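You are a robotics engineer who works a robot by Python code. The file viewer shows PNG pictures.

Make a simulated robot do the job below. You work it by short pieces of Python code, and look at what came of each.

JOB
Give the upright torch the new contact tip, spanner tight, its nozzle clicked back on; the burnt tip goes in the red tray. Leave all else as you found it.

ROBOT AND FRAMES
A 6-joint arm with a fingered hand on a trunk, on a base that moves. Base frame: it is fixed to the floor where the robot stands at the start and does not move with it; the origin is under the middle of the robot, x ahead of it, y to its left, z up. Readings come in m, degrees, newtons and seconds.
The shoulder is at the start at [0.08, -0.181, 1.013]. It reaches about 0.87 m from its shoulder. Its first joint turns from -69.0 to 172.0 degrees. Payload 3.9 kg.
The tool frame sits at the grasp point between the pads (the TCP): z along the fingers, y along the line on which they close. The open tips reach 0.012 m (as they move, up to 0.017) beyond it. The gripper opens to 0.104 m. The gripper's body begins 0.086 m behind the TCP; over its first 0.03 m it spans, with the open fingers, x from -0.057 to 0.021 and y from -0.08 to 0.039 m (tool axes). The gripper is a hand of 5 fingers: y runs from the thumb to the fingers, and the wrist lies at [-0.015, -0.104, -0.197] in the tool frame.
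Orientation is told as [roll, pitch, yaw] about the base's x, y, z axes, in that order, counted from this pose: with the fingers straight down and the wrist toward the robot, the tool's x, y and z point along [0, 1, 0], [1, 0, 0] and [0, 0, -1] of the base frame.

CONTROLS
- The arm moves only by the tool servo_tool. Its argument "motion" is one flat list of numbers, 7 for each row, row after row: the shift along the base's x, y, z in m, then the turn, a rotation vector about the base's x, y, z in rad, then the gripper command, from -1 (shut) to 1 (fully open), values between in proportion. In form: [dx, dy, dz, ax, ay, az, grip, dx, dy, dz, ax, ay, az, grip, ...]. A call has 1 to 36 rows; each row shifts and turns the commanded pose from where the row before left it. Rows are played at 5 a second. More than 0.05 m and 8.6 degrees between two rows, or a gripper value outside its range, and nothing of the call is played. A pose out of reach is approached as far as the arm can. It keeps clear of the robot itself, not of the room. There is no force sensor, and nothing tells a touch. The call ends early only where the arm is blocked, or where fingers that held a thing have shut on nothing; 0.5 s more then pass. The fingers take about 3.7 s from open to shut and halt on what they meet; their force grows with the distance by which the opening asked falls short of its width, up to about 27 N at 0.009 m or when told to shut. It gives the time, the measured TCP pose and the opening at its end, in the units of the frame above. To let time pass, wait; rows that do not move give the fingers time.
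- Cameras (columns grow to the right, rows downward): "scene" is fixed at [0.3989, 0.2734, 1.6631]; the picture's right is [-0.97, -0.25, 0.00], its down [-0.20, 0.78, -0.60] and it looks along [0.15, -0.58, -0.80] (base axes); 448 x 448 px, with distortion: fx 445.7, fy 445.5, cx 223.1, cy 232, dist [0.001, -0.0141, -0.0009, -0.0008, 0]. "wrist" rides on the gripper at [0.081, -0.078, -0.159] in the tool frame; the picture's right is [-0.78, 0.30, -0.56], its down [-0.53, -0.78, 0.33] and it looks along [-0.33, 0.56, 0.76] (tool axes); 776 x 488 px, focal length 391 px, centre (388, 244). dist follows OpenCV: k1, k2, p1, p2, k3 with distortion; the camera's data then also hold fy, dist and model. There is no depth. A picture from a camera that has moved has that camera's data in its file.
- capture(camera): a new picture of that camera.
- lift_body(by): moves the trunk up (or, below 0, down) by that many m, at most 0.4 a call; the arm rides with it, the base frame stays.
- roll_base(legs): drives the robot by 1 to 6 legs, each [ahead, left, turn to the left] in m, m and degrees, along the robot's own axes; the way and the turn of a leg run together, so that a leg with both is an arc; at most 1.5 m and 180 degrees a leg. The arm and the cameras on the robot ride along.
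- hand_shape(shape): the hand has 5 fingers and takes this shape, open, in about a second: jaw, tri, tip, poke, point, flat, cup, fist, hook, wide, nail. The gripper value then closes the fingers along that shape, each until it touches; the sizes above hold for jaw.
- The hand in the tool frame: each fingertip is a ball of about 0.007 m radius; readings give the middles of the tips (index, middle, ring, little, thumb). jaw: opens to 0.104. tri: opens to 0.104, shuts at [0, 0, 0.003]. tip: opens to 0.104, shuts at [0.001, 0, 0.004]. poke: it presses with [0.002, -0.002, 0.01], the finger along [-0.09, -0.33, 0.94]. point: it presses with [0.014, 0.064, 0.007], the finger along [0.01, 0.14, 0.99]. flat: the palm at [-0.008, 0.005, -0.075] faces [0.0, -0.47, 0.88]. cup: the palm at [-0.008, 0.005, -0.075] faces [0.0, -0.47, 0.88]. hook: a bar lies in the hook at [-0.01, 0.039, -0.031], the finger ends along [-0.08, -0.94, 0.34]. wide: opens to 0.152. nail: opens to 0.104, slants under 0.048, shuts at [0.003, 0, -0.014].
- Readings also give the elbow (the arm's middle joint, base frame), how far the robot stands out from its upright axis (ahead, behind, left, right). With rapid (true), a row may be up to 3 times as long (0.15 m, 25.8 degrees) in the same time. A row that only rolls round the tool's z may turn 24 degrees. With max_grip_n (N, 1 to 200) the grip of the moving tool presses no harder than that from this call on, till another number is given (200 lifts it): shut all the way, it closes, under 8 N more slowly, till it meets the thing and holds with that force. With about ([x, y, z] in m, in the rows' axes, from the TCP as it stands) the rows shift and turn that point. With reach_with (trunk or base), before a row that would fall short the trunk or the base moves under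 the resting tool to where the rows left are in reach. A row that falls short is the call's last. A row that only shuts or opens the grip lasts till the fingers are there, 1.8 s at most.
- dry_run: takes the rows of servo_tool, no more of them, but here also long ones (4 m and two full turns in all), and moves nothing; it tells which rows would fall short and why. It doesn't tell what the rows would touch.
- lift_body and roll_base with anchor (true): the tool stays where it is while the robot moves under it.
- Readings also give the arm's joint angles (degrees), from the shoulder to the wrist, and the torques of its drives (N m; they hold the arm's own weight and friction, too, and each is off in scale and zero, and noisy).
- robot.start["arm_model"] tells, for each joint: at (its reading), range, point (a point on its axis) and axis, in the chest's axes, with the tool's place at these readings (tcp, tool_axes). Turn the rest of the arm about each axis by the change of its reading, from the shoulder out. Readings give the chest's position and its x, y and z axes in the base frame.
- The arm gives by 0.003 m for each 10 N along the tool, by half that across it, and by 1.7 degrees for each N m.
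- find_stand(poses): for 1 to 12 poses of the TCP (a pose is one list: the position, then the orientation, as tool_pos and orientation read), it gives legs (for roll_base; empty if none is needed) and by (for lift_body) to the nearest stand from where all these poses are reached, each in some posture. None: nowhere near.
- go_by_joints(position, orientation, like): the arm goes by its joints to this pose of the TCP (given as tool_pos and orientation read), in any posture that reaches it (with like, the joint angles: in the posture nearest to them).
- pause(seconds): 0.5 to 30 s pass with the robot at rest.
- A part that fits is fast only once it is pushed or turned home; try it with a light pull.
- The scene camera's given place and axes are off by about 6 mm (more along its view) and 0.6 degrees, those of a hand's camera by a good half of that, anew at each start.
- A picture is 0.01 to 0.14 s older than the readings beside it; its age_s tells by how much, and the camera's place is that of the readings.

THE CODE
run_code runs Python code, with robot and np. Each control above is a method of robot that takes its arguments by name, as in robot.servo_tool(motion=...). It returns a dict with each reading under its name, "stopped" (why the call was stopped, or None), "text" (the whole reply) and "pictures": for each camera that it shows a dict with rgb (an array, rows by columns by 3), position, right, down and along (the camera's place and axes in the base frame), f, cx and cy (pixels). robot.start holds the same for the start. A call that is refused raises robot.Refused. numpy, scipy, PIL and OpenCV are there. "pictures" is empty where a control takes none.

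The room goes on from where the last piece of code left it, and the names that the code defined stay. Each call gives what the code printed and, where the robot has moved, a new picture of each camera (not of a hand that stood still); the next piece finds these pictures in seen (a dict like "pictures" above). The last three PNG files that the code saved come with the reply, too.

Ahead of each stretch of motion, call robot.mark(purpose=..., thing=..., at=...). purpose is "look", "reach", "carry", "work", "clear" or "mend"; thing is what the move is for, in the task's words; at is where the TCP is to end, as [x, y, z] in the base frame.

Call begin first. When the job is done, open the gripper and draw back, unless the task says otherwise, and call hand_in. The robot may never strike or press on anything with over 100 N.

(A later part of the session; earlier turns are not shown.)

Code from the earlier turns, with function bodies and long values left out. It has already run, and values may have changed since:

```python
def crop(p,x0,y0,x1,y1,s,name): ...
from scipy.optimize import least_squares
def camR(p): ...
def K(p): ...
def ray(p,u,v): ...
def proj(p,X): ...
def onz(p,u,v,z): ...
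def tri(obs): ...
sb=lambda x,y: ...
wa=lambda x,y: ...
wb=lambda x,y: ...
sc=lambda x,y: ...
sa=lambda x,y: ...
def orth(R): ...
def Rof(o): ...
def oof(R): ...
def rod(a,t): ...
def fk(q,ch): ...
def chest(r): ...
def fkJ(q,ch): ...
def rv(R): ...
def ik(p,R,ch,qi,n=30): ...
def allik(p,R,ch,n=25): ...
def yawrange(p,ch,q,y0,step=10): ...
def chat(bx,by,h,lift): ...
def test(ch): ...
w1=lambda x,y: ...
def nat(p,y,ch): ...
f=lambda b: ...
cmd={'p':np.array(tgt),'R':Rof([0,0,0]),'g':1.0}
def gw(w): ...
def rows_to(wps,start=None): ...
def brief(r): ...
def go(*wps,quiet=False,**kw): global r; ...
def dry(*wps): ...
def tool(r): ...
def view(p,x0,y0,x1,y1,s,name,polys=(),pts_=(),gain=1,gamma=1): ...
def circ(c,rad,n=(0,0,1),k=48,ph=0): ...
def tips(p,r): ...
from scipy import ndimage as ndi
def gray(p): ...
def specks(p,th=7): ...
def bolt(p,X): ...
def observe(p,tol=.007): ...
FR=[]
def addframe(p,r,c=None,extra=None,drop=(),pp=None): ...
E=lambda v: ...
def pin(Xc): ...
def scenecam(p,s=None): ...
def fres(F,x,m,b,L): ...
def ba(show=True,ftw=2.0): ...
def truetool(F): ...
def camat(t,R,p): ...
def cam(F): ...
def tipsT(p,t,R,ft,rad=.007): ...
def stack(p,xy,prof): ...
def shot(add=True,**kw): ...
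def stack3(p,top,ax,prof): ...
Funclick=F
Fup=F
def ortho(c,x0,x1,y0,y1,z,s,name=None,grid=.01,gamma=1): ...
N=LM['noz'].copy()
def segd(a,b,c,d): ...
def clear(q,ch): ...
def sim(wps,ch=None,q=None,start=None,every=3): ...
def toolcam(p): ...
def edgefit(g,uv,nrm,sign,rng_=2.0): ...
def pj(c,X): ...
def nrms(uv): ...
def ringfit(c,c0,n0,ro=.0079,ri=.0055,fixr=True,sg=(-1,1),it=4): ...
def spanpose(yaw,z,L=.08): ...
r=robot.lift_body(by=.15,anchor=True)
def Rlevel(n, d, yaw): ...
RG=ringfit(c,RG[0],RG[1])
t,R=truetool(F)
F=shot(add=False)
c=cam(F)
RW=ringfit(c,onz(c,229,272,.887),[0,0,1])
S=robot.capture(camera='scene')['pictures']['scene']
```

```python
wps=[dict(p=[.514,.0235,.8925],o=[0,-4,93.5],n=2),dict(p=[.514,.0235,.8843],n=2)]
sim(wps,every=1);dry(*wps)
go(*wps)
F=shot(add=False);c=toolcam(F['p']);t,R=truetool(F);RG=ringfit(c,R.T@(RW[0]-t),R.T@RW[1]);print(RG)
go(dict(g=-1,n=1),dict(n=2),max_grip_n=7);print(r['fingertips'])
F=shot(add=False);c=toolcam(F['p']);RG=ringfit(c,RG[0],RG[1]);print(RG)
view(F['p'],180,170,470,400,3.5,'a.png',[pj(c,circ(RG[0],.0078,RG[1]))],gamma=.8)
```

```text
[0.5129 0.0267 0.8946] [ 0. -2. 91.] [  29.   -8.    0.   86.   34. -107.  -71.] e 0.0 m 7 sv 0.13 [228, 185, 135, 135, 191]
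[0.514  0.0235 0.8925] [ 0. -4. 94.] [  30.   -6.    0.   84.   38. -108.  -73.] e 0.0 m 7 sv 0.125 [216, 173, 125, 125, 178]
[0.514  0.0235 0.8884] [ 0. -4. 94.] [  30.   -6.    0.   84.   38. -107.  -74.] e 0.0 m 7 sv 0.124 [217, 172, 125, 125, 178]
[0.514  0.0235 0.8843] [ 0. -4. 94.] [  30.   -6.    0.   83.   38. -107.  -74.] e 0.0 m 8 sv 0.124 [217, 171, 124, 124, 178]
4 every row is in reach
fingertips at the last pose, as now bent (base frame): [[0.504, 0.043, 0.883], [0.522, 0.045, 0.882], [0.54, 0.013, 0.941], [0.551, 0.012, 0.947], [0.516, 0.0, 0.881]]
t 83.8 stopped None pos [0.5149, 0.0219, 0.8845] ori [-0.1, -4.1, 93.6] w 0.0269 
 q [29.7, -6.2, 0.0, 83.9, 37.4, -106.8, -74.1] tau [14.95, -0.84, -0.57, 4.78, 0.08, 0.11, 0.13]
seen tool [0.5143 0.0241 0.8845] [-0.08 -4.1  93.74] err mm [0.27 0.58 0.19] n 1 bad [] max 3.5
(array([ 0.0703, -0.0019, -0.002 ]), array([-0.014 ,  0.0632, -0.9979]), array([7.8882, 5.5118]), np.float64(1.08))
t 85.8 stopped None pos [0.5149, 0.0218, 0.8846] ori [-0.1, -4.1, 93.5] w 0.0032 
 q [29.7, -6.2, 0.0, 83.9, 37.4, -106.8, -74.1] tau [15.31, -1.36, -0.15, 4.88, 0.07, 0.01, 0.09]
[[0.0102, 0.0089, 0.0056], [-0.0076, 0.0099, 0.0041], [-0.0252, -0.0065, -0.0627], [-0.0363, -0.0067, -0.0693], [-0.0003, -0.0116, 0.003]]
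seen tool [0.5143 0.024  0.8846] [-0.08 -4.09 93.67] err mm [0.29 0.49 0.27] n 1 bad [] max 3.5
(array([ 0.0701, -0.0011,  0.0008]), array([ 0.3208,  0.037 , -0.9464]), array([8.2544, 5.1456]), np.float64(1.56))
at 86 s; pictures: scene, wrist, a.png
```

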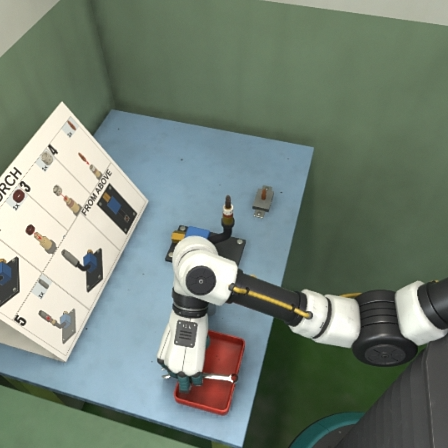

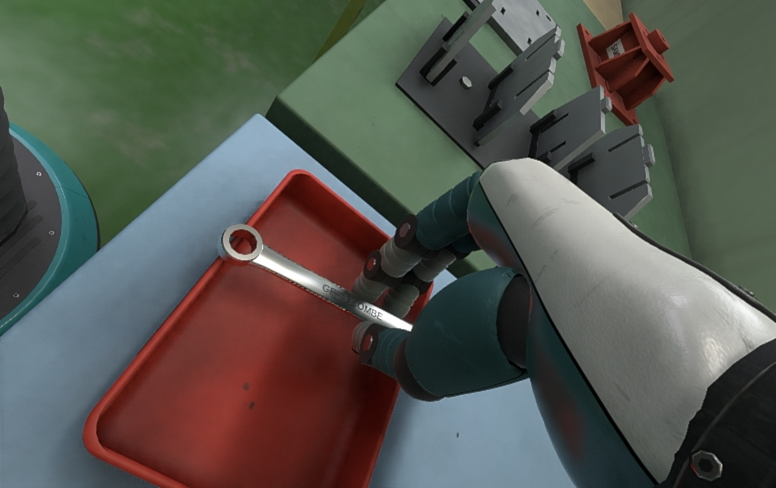

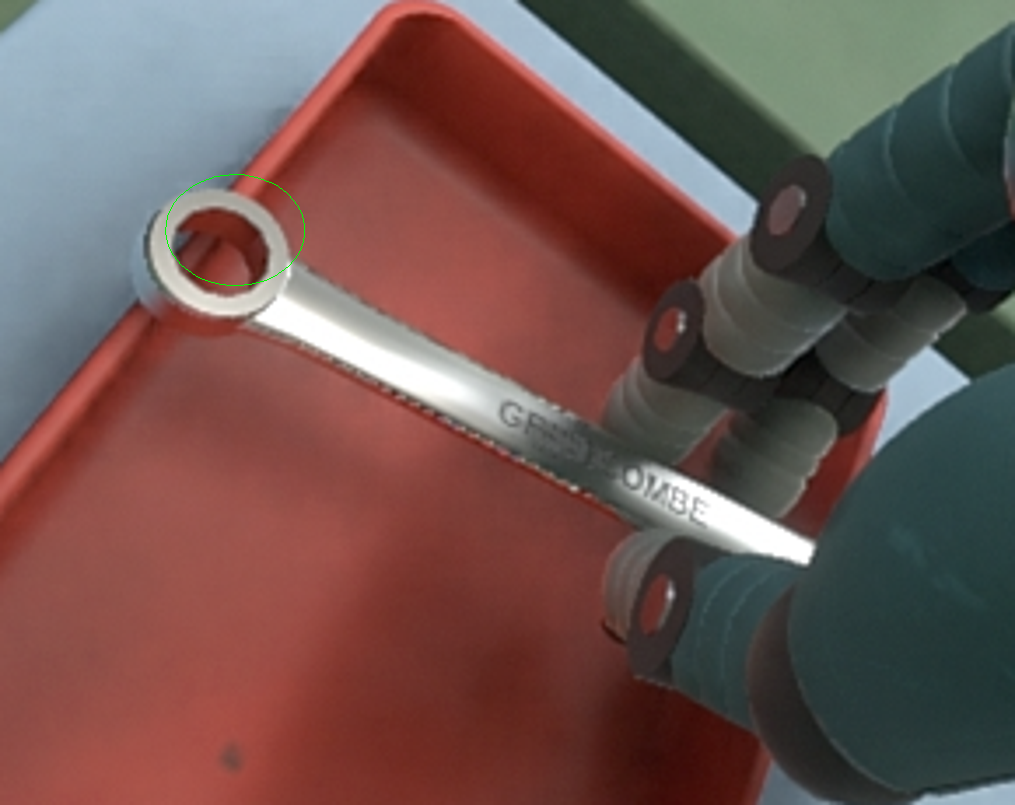

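```python
def ringfind(c,c0,n0,rad=14,uv0=None):
    g=ndi.gaussian_filter(c['rgb'][...,1].astype(float),.6)
    if uv0 is not None: c0=onz(c,*uv0,c0[2])
    M=[pj(c,circ(c0,rr,n0,48)[:-1]) for rr in(.00785,.00555)];Ns=[nrms(m) for m in M];best=None
    col=[ndi.gaussian_filter(c['rgb'][...,i].astype(float),.6) for i in range(3)]
    Mm=np.vstack(M);Nn=np.vstack(Ns)
    for du in np.arange(-rad,rad+1):
        for dv in np.arange(-rad,rad+1):
            a=Mm+[du,dv]+Nn;b=Mm+[du,dv]-Nn
            d=np.sqrt(sum((ndi.map_coordinates(g_,a.T[::-1],order=1)-ndi.map_coordinates(g_,b.T[::-1],order=1))**2 for g_ in col))
            s=np.sqrt(d).sum()
            if best is None or s>best[0]:best=(s,du,dv)
    uv=pj(c,c0)+best[1:];return ringfit(c,onz(c,*uv,c0[2]),n0)
def edgefit(gs,uv,nrm,sign,rng_=2.0):
    s=np.arange(-rng_,rng_+.01,.1);P_=uv[:,None]+nrm[:,None]*s[None,:,None];d=0
    for g in gs:
        f_=lambda Q:ndi.map_coordinates(g,[Q[...,1],Q[...,0]],order=3,prefilter=False)
        d=d+(f_(P_+nrm[:,None]*.5)-f_(P_-nrm[:,None]*.5))**2
    d=np.sqrt(d/3);i=d.argmax(1);return uv+nrm*s[i][:,None],d.max(1)*((i>0)&(i<len(s)-1))
def spl(c): return [ndi.spline_filter(c['rgb'][...,i].astype(float)) for i in range(3)]
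def ringfit(c,c0,n0,ro=.00785,ri=.00555,fixr=True,it=4,inner=True):
    g=spl(c);x=np.r_[c0,0,0,ro,ri];n0=np.array(n0,float)
    def mod(x):
        n=n0+[x[3],x[4],0];return [pj(c,circ(x[:3],x[5],n,72)[:-1]),pj(c,circ(x[:3],x[6],n,72)[:-1])][:1+inner]
    for k in range(it):
        M=mod(x);Ns=[nrms(m) for m in M];Es=[edgefit(g,m,n,0,2 if k==0 else 1.2) for m,n in zip(M,Ns)]
        def res(x):
            o=[((m-e[0])*n).sum(1)*np.clip(e[1]/20,0,1)/.2 for m,n,e in zip(mod(x),Ns,Es)]
            o.append([(x[5]+x[6]-ro-ri)/1e-6] if fixr else [(x[2]-c0[2])/1e-6])
            if not inner:o.append([(x[6]-ri)/1e-6])
            return np.concatenate(o)
        so=least_squares(res,x,x_scale=[.001]*3+[.02]*2+[.001]*2,loss='soft_l1');x=so.x
    n=n0+[x[3],x[4],0];return x[:3],n/np.linalg.norm(n),x[5:]*1000,float(np.sqrt(np.mean(so.fun**2)).round(2))
RG=ringfind(c,np.array([.07,-.002,-.002]),[0,.06,-1]);print(RG)
robot.mark(purpose='carry',thing='spanner',at=[.53,-.33,1.04])
go(dict(p=[.514,.0235,.895],v=.004));print(r['fingertips'])
F=shot(add=False);c=toolcam(F['p']);RG=ringfind(c,RG[0],RG[1]);print(RG)
view(F['p'],180,170,470,400,3.5,'a.png',[pj(c,circ(RG[0],.0078,RG[1]))],gamma=.8)
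```

```text
(array([ 0.0702, -0.0065, -0.0035]), array([-0.0205,  0.0811, -0.9965]), array([7.9082, 5.4918]), 1.16)
t 86.7 stopped None pos [0.5145, 0.0222, 0.8957] ori [-0.1, -4.1, 93.6] w 0.0032 
 q [30.1, -6.2, 0.0, 85.2, 37.7, -108.1, -73.0] tau [16.25, -1.87, -0.43, 4.95, 0.16, 0.07, 0.13]
[[0.0102, 0.0089, 0.0056], [-0.0076, 0.0099, 0.0041], [-0.025, -0.0057, -0.0653], [-0.0373, -0.0056, -0.0704], [-0.0003, -0.0116, 0.003]]
seen tool [0.5135 0.023  0.8957] [-0.01 -4.07 93.67] err mm [-0.47 -0.47  0.66] n 1 bad [] max 2.8
(array([ 0.0703, -0.0071, -0.0024]), array([ 0.0051,  0.0882, -0.9961]), array([7.8909, 5.5091]), 1.26)
at 87 s; pictures: scene, wrist, a.png
```

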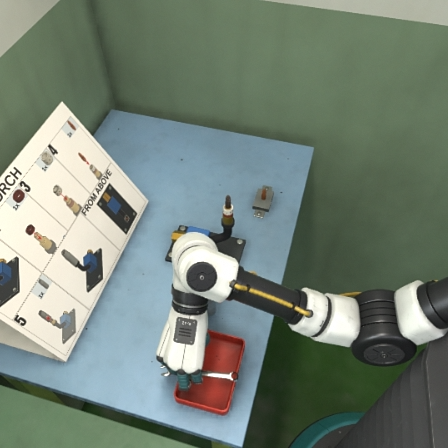

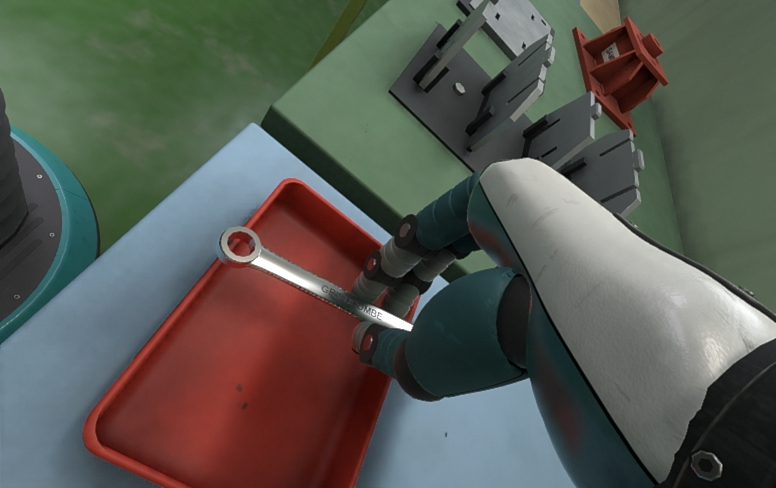

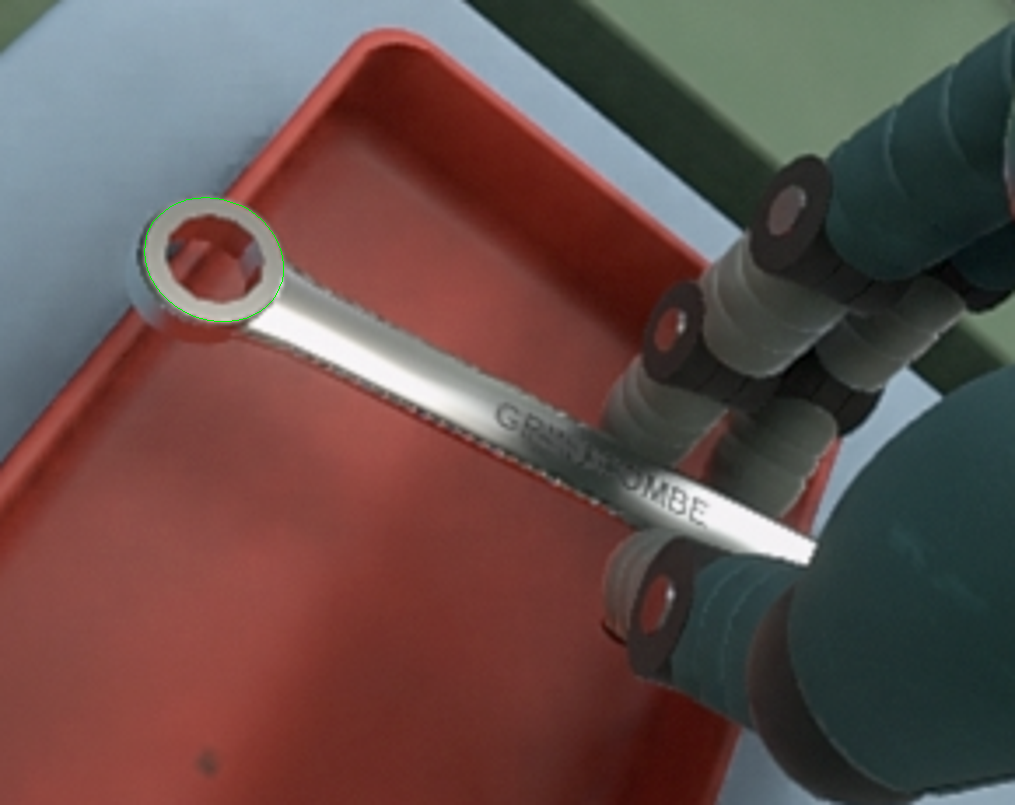

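```python
r=robot.lift_body(by=.036);brief(r);print(r['chest position'],r['trunk travel left (down, up)']);cmd['p']=cmd['p']+[0,0,.036]
SD=np.array([.0703,-.006,0.])
def ringpose(xyz,yaw):
    R=Rlevel(RG[1],SD,yaw);return dict(p=np.array(xyz)-R@RG[0],R=R)
wps=[dict(p=[.545,-.06,1.0],o=[0,-4,55]),dict(p=[.555,-.16,1.09],o=[0,-4,30]),dict(ringpose([N[0],N[1]+.03,1.095],5))]
sim(wps,every=2);dry(*wps)
```

```text
t 87.9 stopped None pos [0.5142, 0.0228, 0.9312] ori [0.0, -4.1, 93.5] w 0.0032 
 q [29.9, -6.1, 0.0, 84.5, 37.7, -107.8, -73.2] tau [16.44, -1.31, -0.49, 5.32, 0.17, -0.02, 0.14]
[-0.0086, 0.057, 1.3324] [-0.435, 0.022]
[0.5192 0.0096 0.9425] [ 0. -4. 87.] [  29.   -4.    0.   88.   39. -106.  -67.] e 0.0 m 8 sv 0.132 [211, 176, 125, 125, 179]
[ 0.5295 -0.0182  0.9655] [ 0. -4. 74.] [  27.   -0.    0.   95.   39. -103.  -55.] e 0.0 m 12 sv 0.135 [203, 168, 115, 115, 181]
[ 0.5398 -0.0461  0.9885] [ 0. -4. 61.] [  26.    3.    0.  101.   37. -100.  -43.] e 0.0 m 15 sv 0.126 [198, 167, 117, 112, 187]
[ 0.5467 -0.0767  1.015 ] [ 0. -4. 51.] [ 26.   6.   0. 105.  36. -98. -33.] e 0.0 m 16 sv 0.117 [190, 168, 129, 107, 191]
[ 0.55  -0.11   1.045] [ 0. -4. 43.] [ 27.  12.   0. 109.  37. -98. -23.] e 0.0 m 16 sv 0.108 [180, 170, 149, 99, 196]
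[ 0.5533 -0.1433  1.075 ] [ 0. -4. 34.] [ 28.  17.   0. 111.  37. -99. -14.] e 0.0 m 16 sv 0.1 [174, 174, 174, 95, 205]
[ 0.5506 -0.1835  1.0905] [ 0. -4. 25.] [ 27.  24.   0. 114.  37. -97.  -5.] e 0.0 m 18 sv 0.091 [180, 180, 189, 88, 205]
[ 0.5419 -0.2306  1.0915] [ 0. -5. 15.] [ 22.  33.   0. 116.  39. -91.   5.] e 0.0 m 23 sv 0.08 [204, 190, 196, 78, 194]
[ 0.5331 -0.2777  1.0924] [ 0. -5.  5.] [ 17.  42.   0. 117.  39. -85.  17.] e 0.0 m 27 sv 0.067 [238, 199, 201, 85, 184]
[ 0.5287 -0.3013  1.0929] [ 0. -5.  0.] [ 14.  47.   0. 117.  39. -82.  22.] e 0.0 m 27 sv 0.06 [258, 201, 201, 94, 180]
18 every row is in reach
fingertips at the last pose, as now bent (base frame): [[0.538, -0.292, 1.09], [0.54, -0.31, 1.091], [0.519, -0.328, 1.158], [0.517, -0.34, 1.163], [0.518, -0.302, 1.09]]
at 88 s; pictures: scene, wrist
```

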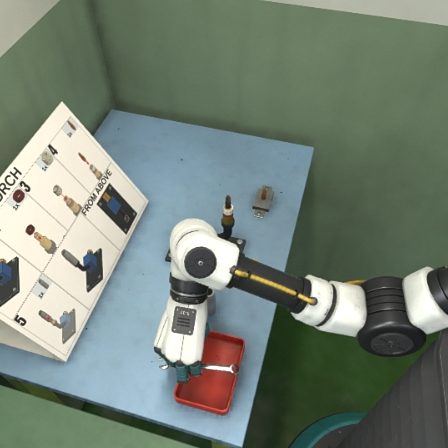

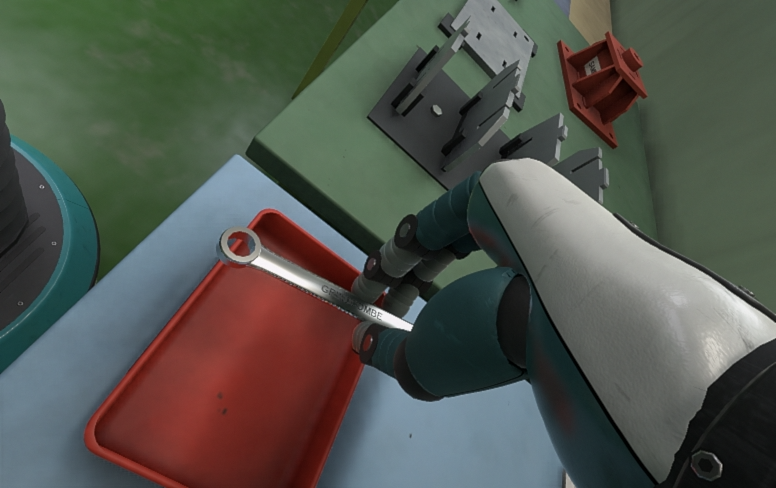

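```python
go(*wps)
F=shot();Ft1=F;c=toolcam(F['p']);RG=ringfind(c,RG[0],RG[1]);print(RG)
u,v=pj(cam(F),[N[0],N[1],1.03]).astype(int);view(F['p'],u-50,v-40,u+50,v+40,10,'a.png',gamma=.6)
go(dict(ringpose([N[0],N[1],1.072],5),v=.012))
F=shot();Ft2=F;c=toolcam(F['p']);RG=ringfind(c,RG[0],RG[1]);print(RG)
u,v=pj(cam(F),[N[0],N[1],1.04]).astype(int);view(F['p'],u-50,v-55,u+50,v+45,9,'b.png',gamma=.6)
```

```text
t 92.0 stopped None pos [0.5294, -0.3004, 1.0933] ori [0.3, -5.0, 0.3] w 0.0047 
 q [15.4, 45.6, 0.0, 117.2, 38.1, -84.1, 21.7] tau [11.33, 7.18, -0.01, 3.98, -1.15, 0.4, 0.13]
seen tool [ 0.53   -0.3005  1.0935] [ 0.27 -5.09  0.36] err mm [1.26 0.81 0.62] n 10 bad ['s17'] max 2.1
(array([ 0.0703, -0.0079, -0.0023]), array([-0.0004,  0.0708, -0.9975]), array([7.8553, 5.5447]), 1.43)
t 93.3 stopped None pos [0.5288, -0.331, 1.0703] ori [0.1, -4.1, 0.0] w 0.0044 
 q [11.4, 51.1, 0.0, 113.1, 41.9, -76.7, 21.3] tau [10.44, 8.22, -0.12, 3.66, -1.17, 0.43, 0.09]
seen tool [ 0.5294 -0.3315  1.0707] [ 0.1  -4.09  0.04] err mm [-0.05 -0.17  0.38] n 9 bad [] max 1.0
(array([ 0.07  , -0.0092, -0.0033]), array([-0.0128,  0.0754, -0.9971]), array([7.8589, 5.5411]), 1.62)
at 93 s; pictures: scene, wrist, a.png, b.png
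```

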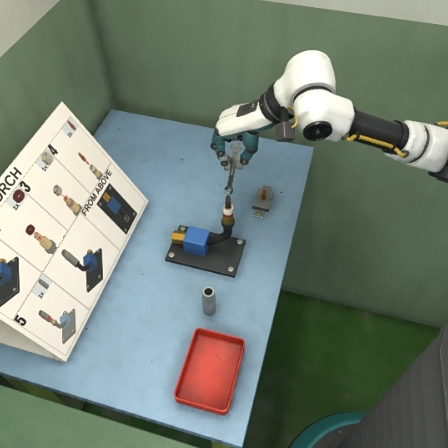

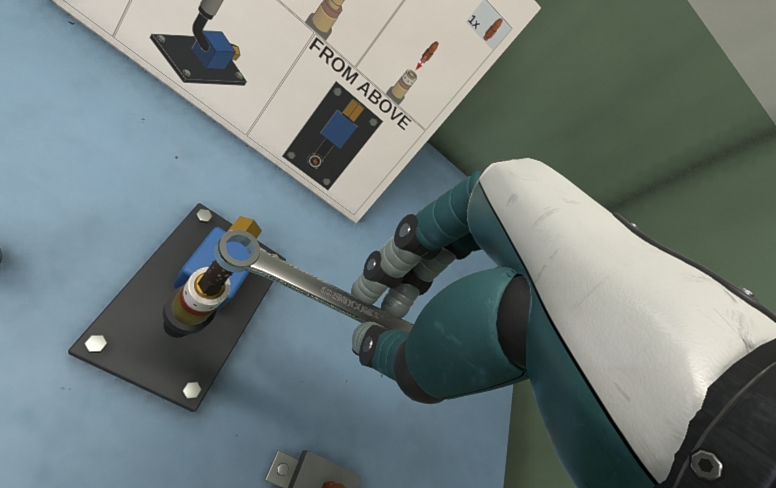

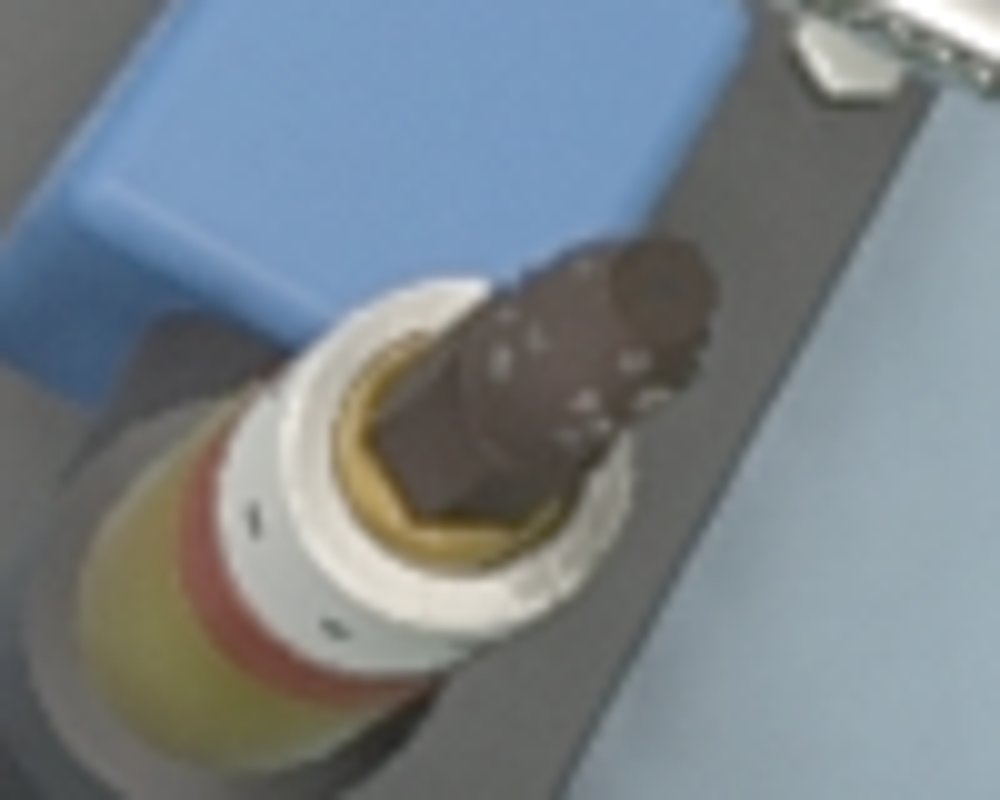

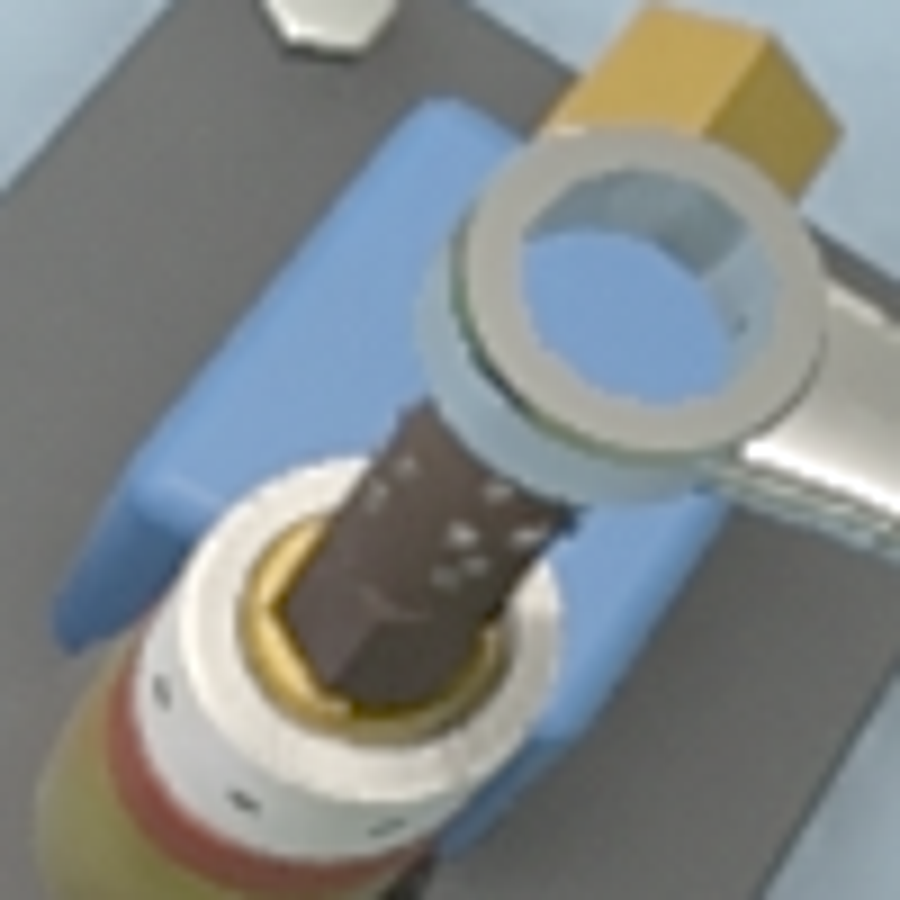

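```python
u1,v1=pj(cam(Ft1),[N[0],N[1],1.03]).astype(int);a1=lambda x,y:(u1-50+x/10-.5,v1-40+y/10-.5)
u2,v2=pj(cam(Ft2),[N[0],N[1],1.04]).astype(int);a2=lambda x,y:(u2-50+x/9-.5,v2-55+y/9-.5)
for n,p_,q_ in [('hole1',(254,519),(163,690)),('hole2',(335,629),(243,801)),('c1',(364,436),(272,610)),('c2',(418,518),(327,690))]:
    print(n,tri([(cam(Ft1),*a1(*p_)),(cam(Ft2),*a2(*q_))]))
print('tiptop',tri([(cam(Ft1),*a1(662,290)),(cam(FR[3]),160+468/8-.5,200+452/8-.5),(cam(FR[4]),320+256/5-.5,210+643/5-.5),(cam(Funclick),290+697/6-.5,240+346/6-.5)]))
def hexl(c,ph,rad=.00577): return circ(c,rad,k=6,ph=np.radians(ph))
def circfit(Fs,x0,arc=None,it=3):
    x=np.array(x0,float);cs=[cam(F_) for F_ in Fs];gs=[spl(c) for c in cs]
    ang=np.arange(72)*5;sel=np.ones(72,bool) if arc is None else ((ang-arc[0])%360<=(arc[1]-arc[0])%360)
    mod=lambda x:[pj(c,circ(x[:3],x[3],k=72)[:-1]) for c in cs]
    for k in range(it):
        M=mod(x);Ns=[nrms(m) for m in M];Es=[edgefit(g,m,n,0,2 if k==0 else 1.2) for g,m,n in zip(gs,M,Ns)]
        so=least_squares(lambda x:np.concatenate([(((m-e[0])*n).sum(1)*np.clip(e[1]/20,0,1)/.2)[sel] for m,n,e in zip(mod(x),Ns,Es)]),x,x_scale=.001,loss='soft_l1');x=so.x
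    return x,np.sqrt(np.mean(so.fun**2))
for z in(1.024,1.026,1.028,1.03): print(z,onz(cam(Ft1),*a1(456,455),z),onz(cam(Ft2),*a2(372,628),z))
```

```text
hole1 (array([ 0.5148, -0.2542,  1.0151]), [0.0, 0.0])
hole2 (array([ 0.511 , -0.2608,  1.0164]), [0.0001, 0.0001])
c1 (array([ 0.5198, -0.2565,  1.02  ]), [0.0002, 0.0002])
c2 (array([ 0.5169, -0.2611,  1.021 ]), [0.0001, 0.0001])
tiptop (array([ 0.5214, -0.2611,  1.0536]), [0.0002, 0.0001, 0.0001, 0.0001])
1.024 [ 0.52   -0.2608  1.024 ] [ 0.5198 -0.2612  1.024 ]
1.026 [ 0.5192 -0.2605  1.026 ] [ 0.519  -0.2611  1.026 ]
1.028 [ 0.5185 -0.2602  1.028 ] [ 0.5182 -0.261   1.028 ]
1.03 [ 0.5177 -0.2598  1.03  ] [ 0.5174 -0.261   1.03  ]
at 93 s; pictures: none, as the robot has not moved
```

```python
print(circfit([Ft1,Ft2],[.5214,-.2611,1.0205,.0069],(80,280)))
print(circfit([Ft1,Ft2,Fup],[.5214,-.2611,1.0205,.0069],(80,260)))
A=np.array([.5214,-.2611]);ZS=1.0215
for z in(1.0205,1.0215,1.0225,1.0235):
    for nm,c,uv in [('c1',cam(Ft1),a1(364,436)),('c2',cam(Ft1),a1(418,518)),('c1',cam(Ft2),a2(272,610)),('c2',cam(Ft2),a2(327,690))]:
        d=onz(c,*uv,z)[:2]-A;print(z,nm,round(np.linalg.norm(d)*1000,2),round(np.degrees(np.arctan2(d[1],d[0]))%360,1),end=' | ')
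    print()
ortho(cam(Ft1),A[0]-.012,A[0]+.018,A[1]-.014,A[1]+.012,1.0225,35000,'a.png',grid=.005,gamma=.5)
ortho(cam(Ft2),A[0]-.012,A[0]+.018,A[1]-.014,A[1]+.012,1.0225,35000,'b.png',grid=.005,gamma=.5)
```

```text
(array([ 0.5215, -0.2615,  1.0212,  0.0073]), np.float64(0.7833122906622325))
(array([ 0.5214, -0.2615,  1.0214,  0.0073]), np.float64(1.0698170213489075))
1.0205 c1 4.94 109.0 | 1.0205 c2 4.26 181.5 | 1.0205 c1 5.07 112.9 | 1.0205 c2 4.44 180.0 | 
1.0215 c1 5.2 112.3 | 1.0215 c2 4.61 179.3 | 1.0215 c1 5.23 116.8 | 1.0215 c2 4.82 179.6 | 
1.0225 c1 5.48 115.2 | 1.0225 c2 4.96 177.5 | 1.0225 c1 5.42 120.4 | 1.0225 c2 5.2 179.3 | 
1.0235 c1 5.77 117.9 | 1.0235 c2 5.32 175.9 | 1.0235 c1 5.64 123.8 | 1.0235 c2 5.57 179.1 |
at 93 s; pictures: a.png, b.png
```

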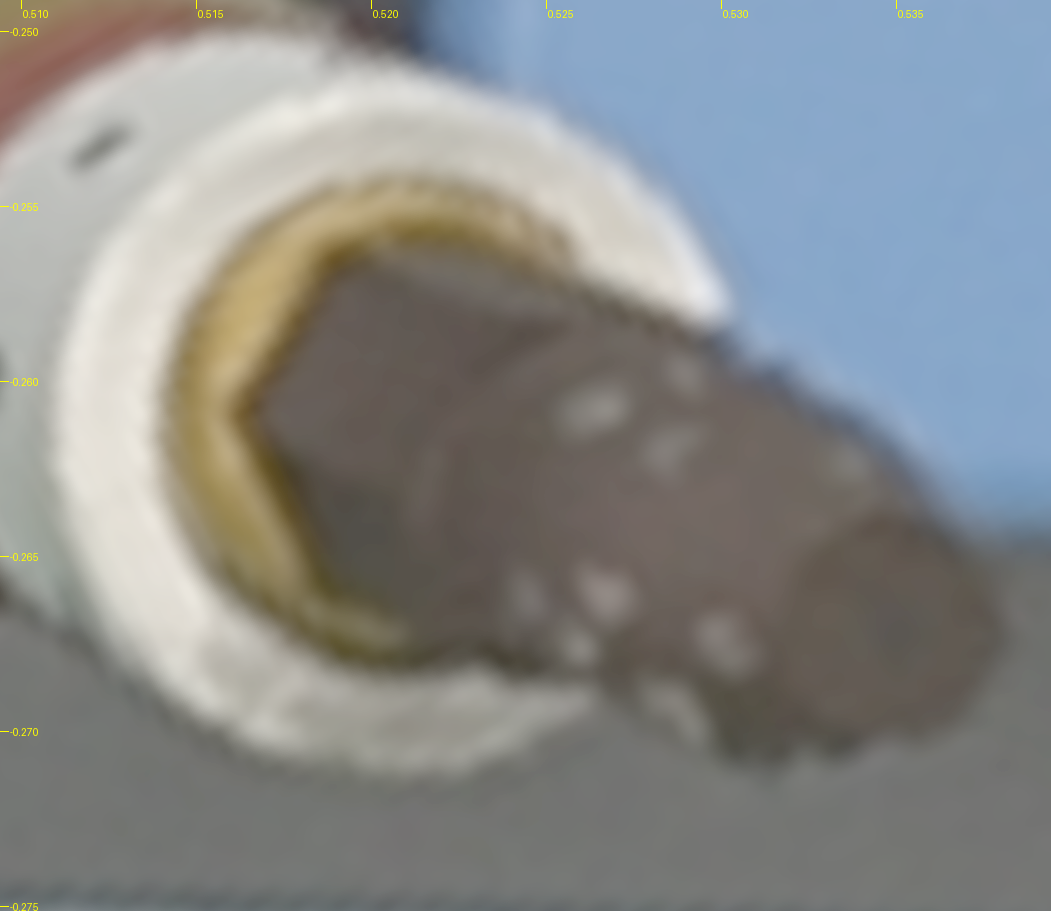

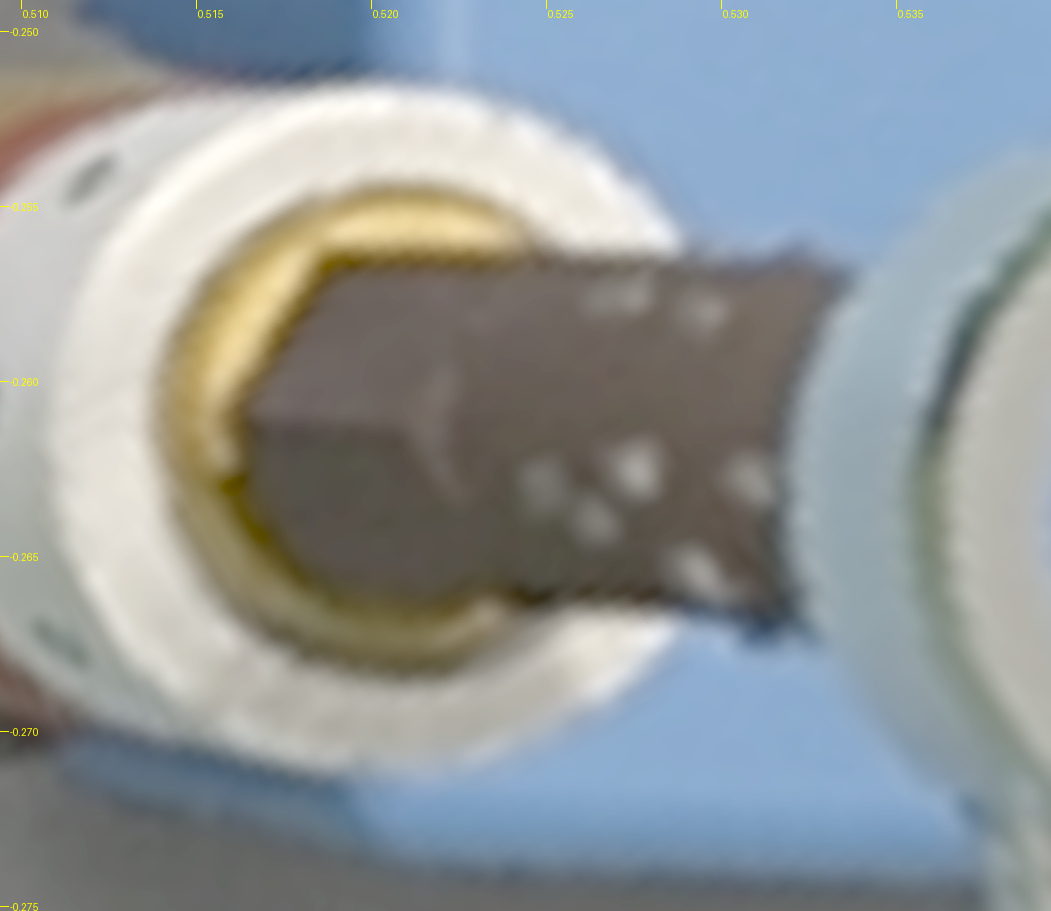

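```python
A=np.array([.5214,-.2613]);ZS=1.0225
def spandir():
    ft=np.array(r['fingertips']);gc=np.array([0,((ft[0,1]+ft[1,1])/2-.007+ft[4,1]+.008)/2,.002]);return RG[0]-RG[1]*.0035-gc
def ringstate(F):
    t,R=truetool(F);d=R@spandir();n=R@RG[1];cw=t+R@RG[0];mid=cw-n*.0035
    print('ring mid off mm',((mid[:2]-A)*1000).round(2),'top z',cw[2].round(4),'tilt',np.degrees(n[:2]).round(1),'yaw',round(np.degrees(np.arctan2(d[1],d[0]))-90,1),'| in tool',RG[0],RG[1],RG[2:])
def ringto(F,z,yaw,dxy=(0,0),level=True,k=1.0):
    t,R=truetool(F)
    if level: Rn=Rlevel(RG[1],spandir(),yaw)
    else:
        d=R@spandir();Rn=E([0,0,np.radians(yaw+90)-np.arctan2(d[1],d[0])])@R
    p=np.array([A[0]+dxy[0],A[1]+dxy[1],z])-Rn@RG[0]
    return dict(p=p-k*(t-cmd['p']),R=Rn@R.T@cmd['R'])
def look(name='a.png',inner=True,add=True):
    global F,RG
    F=shot(add=add,drop=['b3']);c=toolcam(F['p'])
    g=ringfind(c,RG[0],RG[1],8);RG=g if inner else ringfit(c,g[0],g[1],inner=False);ringstate(F)
    u,v=pj(c,RG[0]).astype(int);view(F['p'],u-50,v-35,u+50,v+65,9,name,[pj(c,circ(RG[0],.00785,RG[1]))],gamma=.6)
print(r['fingertips']);ringstate(F)
w=ringto(F,1.058,-2);robot.mark(purpose='work',thing='burnt tip',at=ringto(F,1.031,-2)['p'].tolist())
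go(dict(ringto(F,1.067,-2),n=2),dict(w,n=3));look()
```

```text
[[0.01, 0.0073, 0.0048], [-0.0091, 0.0107, 0.0035], [-0.0247, -0.0038, -0.0661], [-0.0373, -0.0056, -0.0704], [0.0003, -0.0124, 0.003]]
ring mid off mm [-1.49 -0.19] top z 1.0734 tilt [ 0.2 -0.8] yaw 6.9 | in tool [ 0.07   -0.0092 -0.0033] [-0.0128  0.0754 -0.9971] (array([7.8589, 5.5411]), 1.62)
t 95.1 stopped None pos [0.5198, -0.3343, 1.0559] ori [-0.8, -4.4, -8.6] w 0.0035 
 q [8.8, 46.9, 0.0, 115.3, 31.2, -79.5, 28.8] tau [10.21, 7.18, -0.52, 3.78, -1.19, 0.45, 0.08]
seen tool [ 0.5201 -0.3325  1.056 ] [-0.79 -4.37 -8.51] err mm [ 0.03 -0.79  0.01] n 7 bad [] max 2.9
ring mid off mm [ 0.33 -0.13] top z 1.0579 tilt [ 0.1 -0.3] yaw -2.1 | in tool [ 0.0705 -0.0087 -0.0035] [-0.0185  0.0795 -0.9967] (array([7.8909, 5.5091]), 1.7)
at 95 s; pictures: scene, wrist, a.png
```

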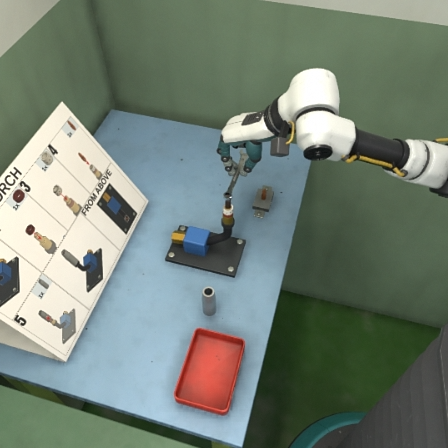

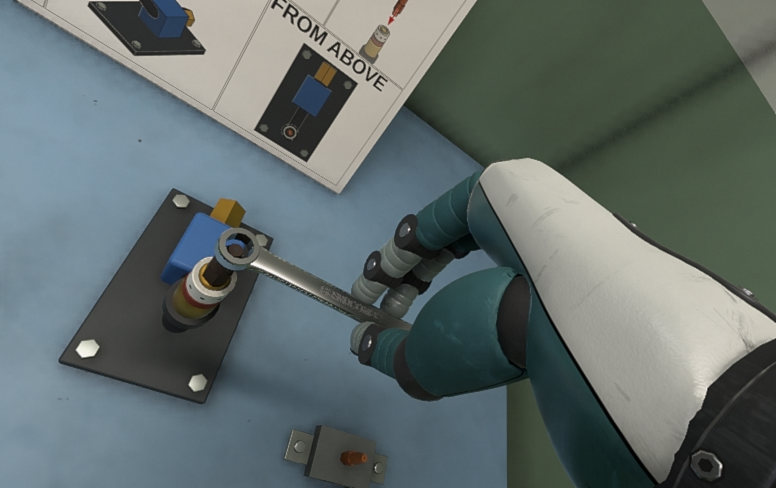

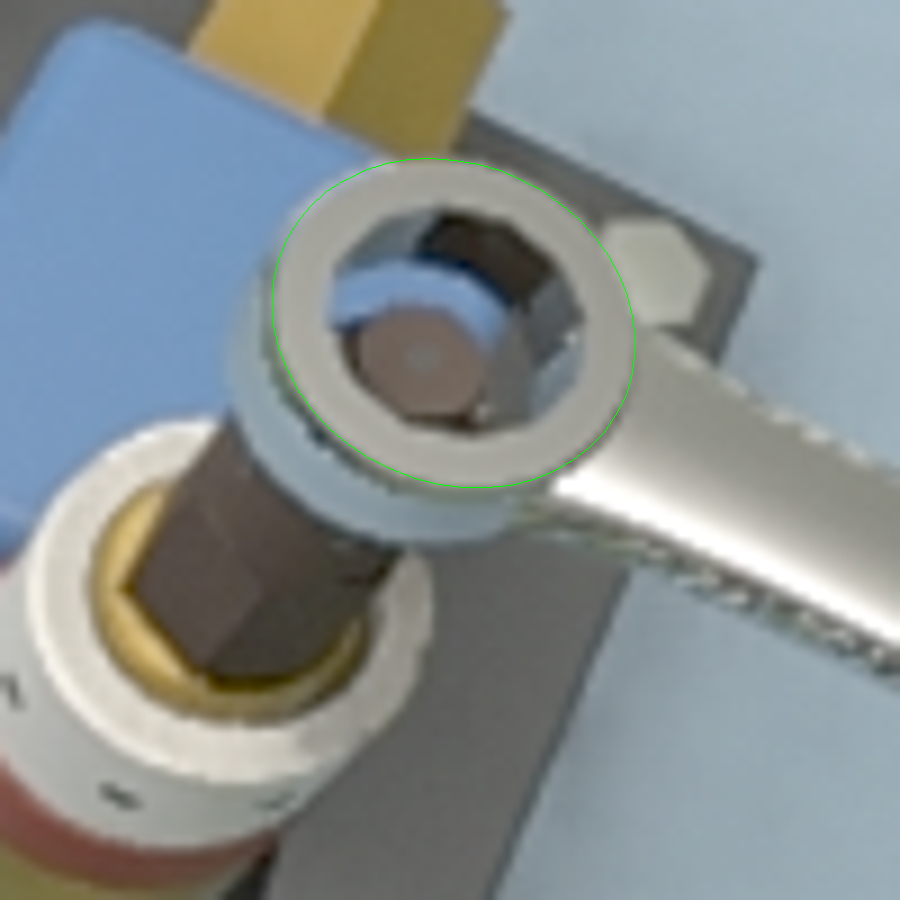

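```python
Ft3=F
go(dict(ringto(F,1.043,-2,level=False),v=.004));look('a.png',inner=False)
go(dict(ringto(F,1.038,-2,level=False),v=.002));look('b.png',inner=False);print(r['fingertips'])
```

```text
t 96.3 stopped None pos [0.5198, -0.3323, 1.0417] ori [-0.8, -4.3, -8.5] w 0.0035 
 q [7.7, 45.7, 0.0, 114.2, 30.0, -77.7, 28.0] tau [9.6, 7.82, -0.4, 3.48, -1.67, 0.39, 0.1]
seen tool [ 0.5201 -0.3324  1.0417] [-0.79 -4.37 -8.48] err mm [ 0.26 -0.8   0.64] n 7 bad [] max 1.3
ring mid off mm [-0.66  0.28] top z 1.0505 tilt [-3.8 -6.8] yaw -1.7 | in tool [ 0.0701 -0.0093 -0.0105] [-0.1402  0.0273 -0.9898] (array([7.85, 5.55]), 1.91)
t 98.1 stopped None pos [0.5213, -0.3327, 1.0305] ori [-0.7, -4.4, -9.0] w 0.0024 
 q [7.2, 43.8, 0.0, 112.9, 28.2, -76.7, 27.3] tau [10.13, 7.57, -0.33, 4.22, -1.37, 0.36, 0.13]
seen tool [ 0.5212 -0.3328  1.0291] [-0.75 -4.42 -8.94] err mm [ 0.84 -1.35  0.49] n 7 bad [] max 2.2
ring mid off mm [0.71 0.5 ] top z 1.0447 tilt [  0.9 -10.9] yaw -0.8 | in tool [ 0.0704 -0.0089 -0.0172] [-0.1979  0.1198 -0.9729] (array([7.85, 5.55]), 1.7)
[[0.0088, 0.0042, 0.0028], [-0.0093, 0.0051, 0.002], [-0.0247, -0.0038, -0.0661], [-0.0373, -0.0056, -0.0704], [0.0022, -0.0063, 0.0026]]
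at 98 s; pictures: scene, wrist, a.png, b.png
```

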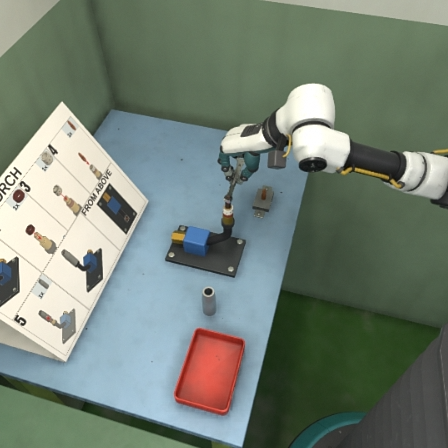

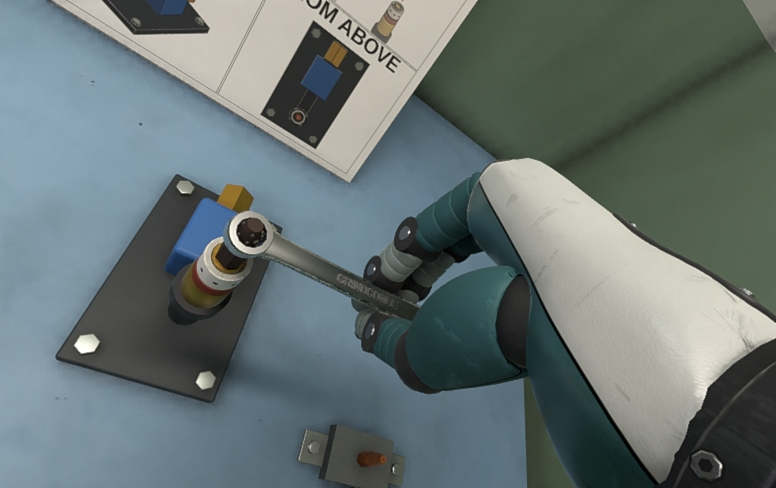

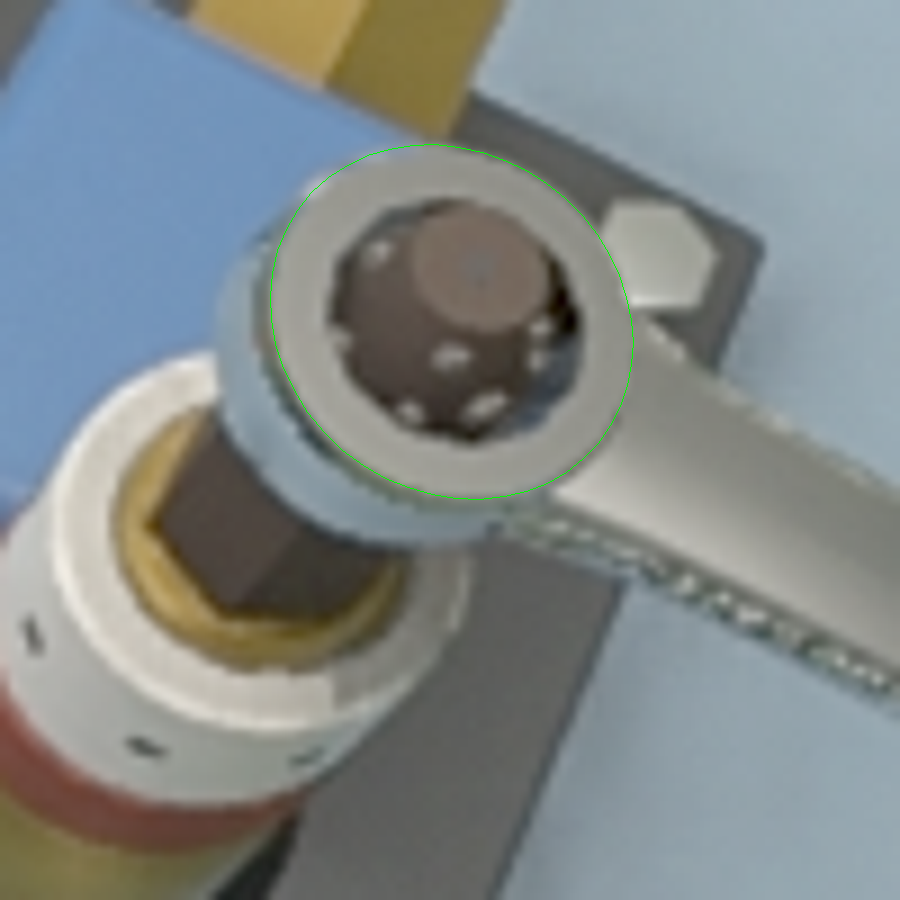

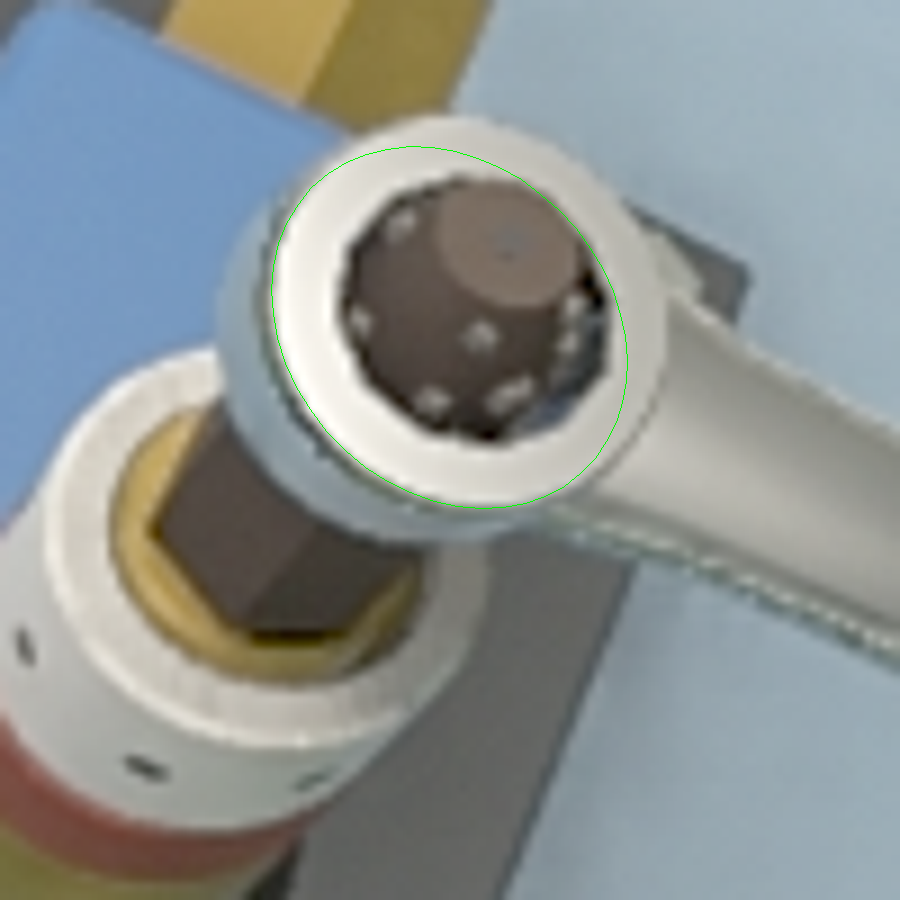

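```python
Fs2=F;Fs1=FR[-2]
for F_,uv,z,n0,nm in [(Fs1,(243,240),1.05,[-.05,-.12,1],'a.png'),(Fs2,(251.5,233.5),1.05,[0,-.18,1],'b.png')]:
    c=cam(F_);g=ringfind(c,onz(c,*uv,z),n0,5);g2=ringfit(c,g[0],g[1],inner=False);print(g,g2,(g2[0][:2]-A)*1000)
    view(F_['p'],205,190,445,370,4.5,nm,[pj(c,circ(g2[0],.00785,g2[1])),pj(c,circ(g2[0]-.007*g2[1],.00785,g2[1]))],gamma=.6)
S9=seen['scene'];view(S9,205,140,270,235,11,'c.png',gamma=.7)
```

```text
(array([ 0.5209, -0.2616,  1.0499]), array([-0.0676, -0.1037,  0.9923]), array([7.8832, 5.5168]), 1.61) (array([ 0.5198, -0.2612,  1.0518]), array([-0.042 , -0.12  ,  0.9919]), array([7.85, 5.55]), 1.67) [-1.5544  0.0538]
(array([ 0.5207, -0.2613,  1.049 ]), array([-0.1941, -0.1004,  0.9758]), array([7.8883, 5.5117]), 1.39) (array([ 0.5204, -0.2613,  1.0494]), array([-0.1951, -0.1039,  0.9753]), array([7.85, 5.55]), 1.22) [-0.9641  0.049 ]
at 98 s; pictures: a.png, b.png, c.png
```

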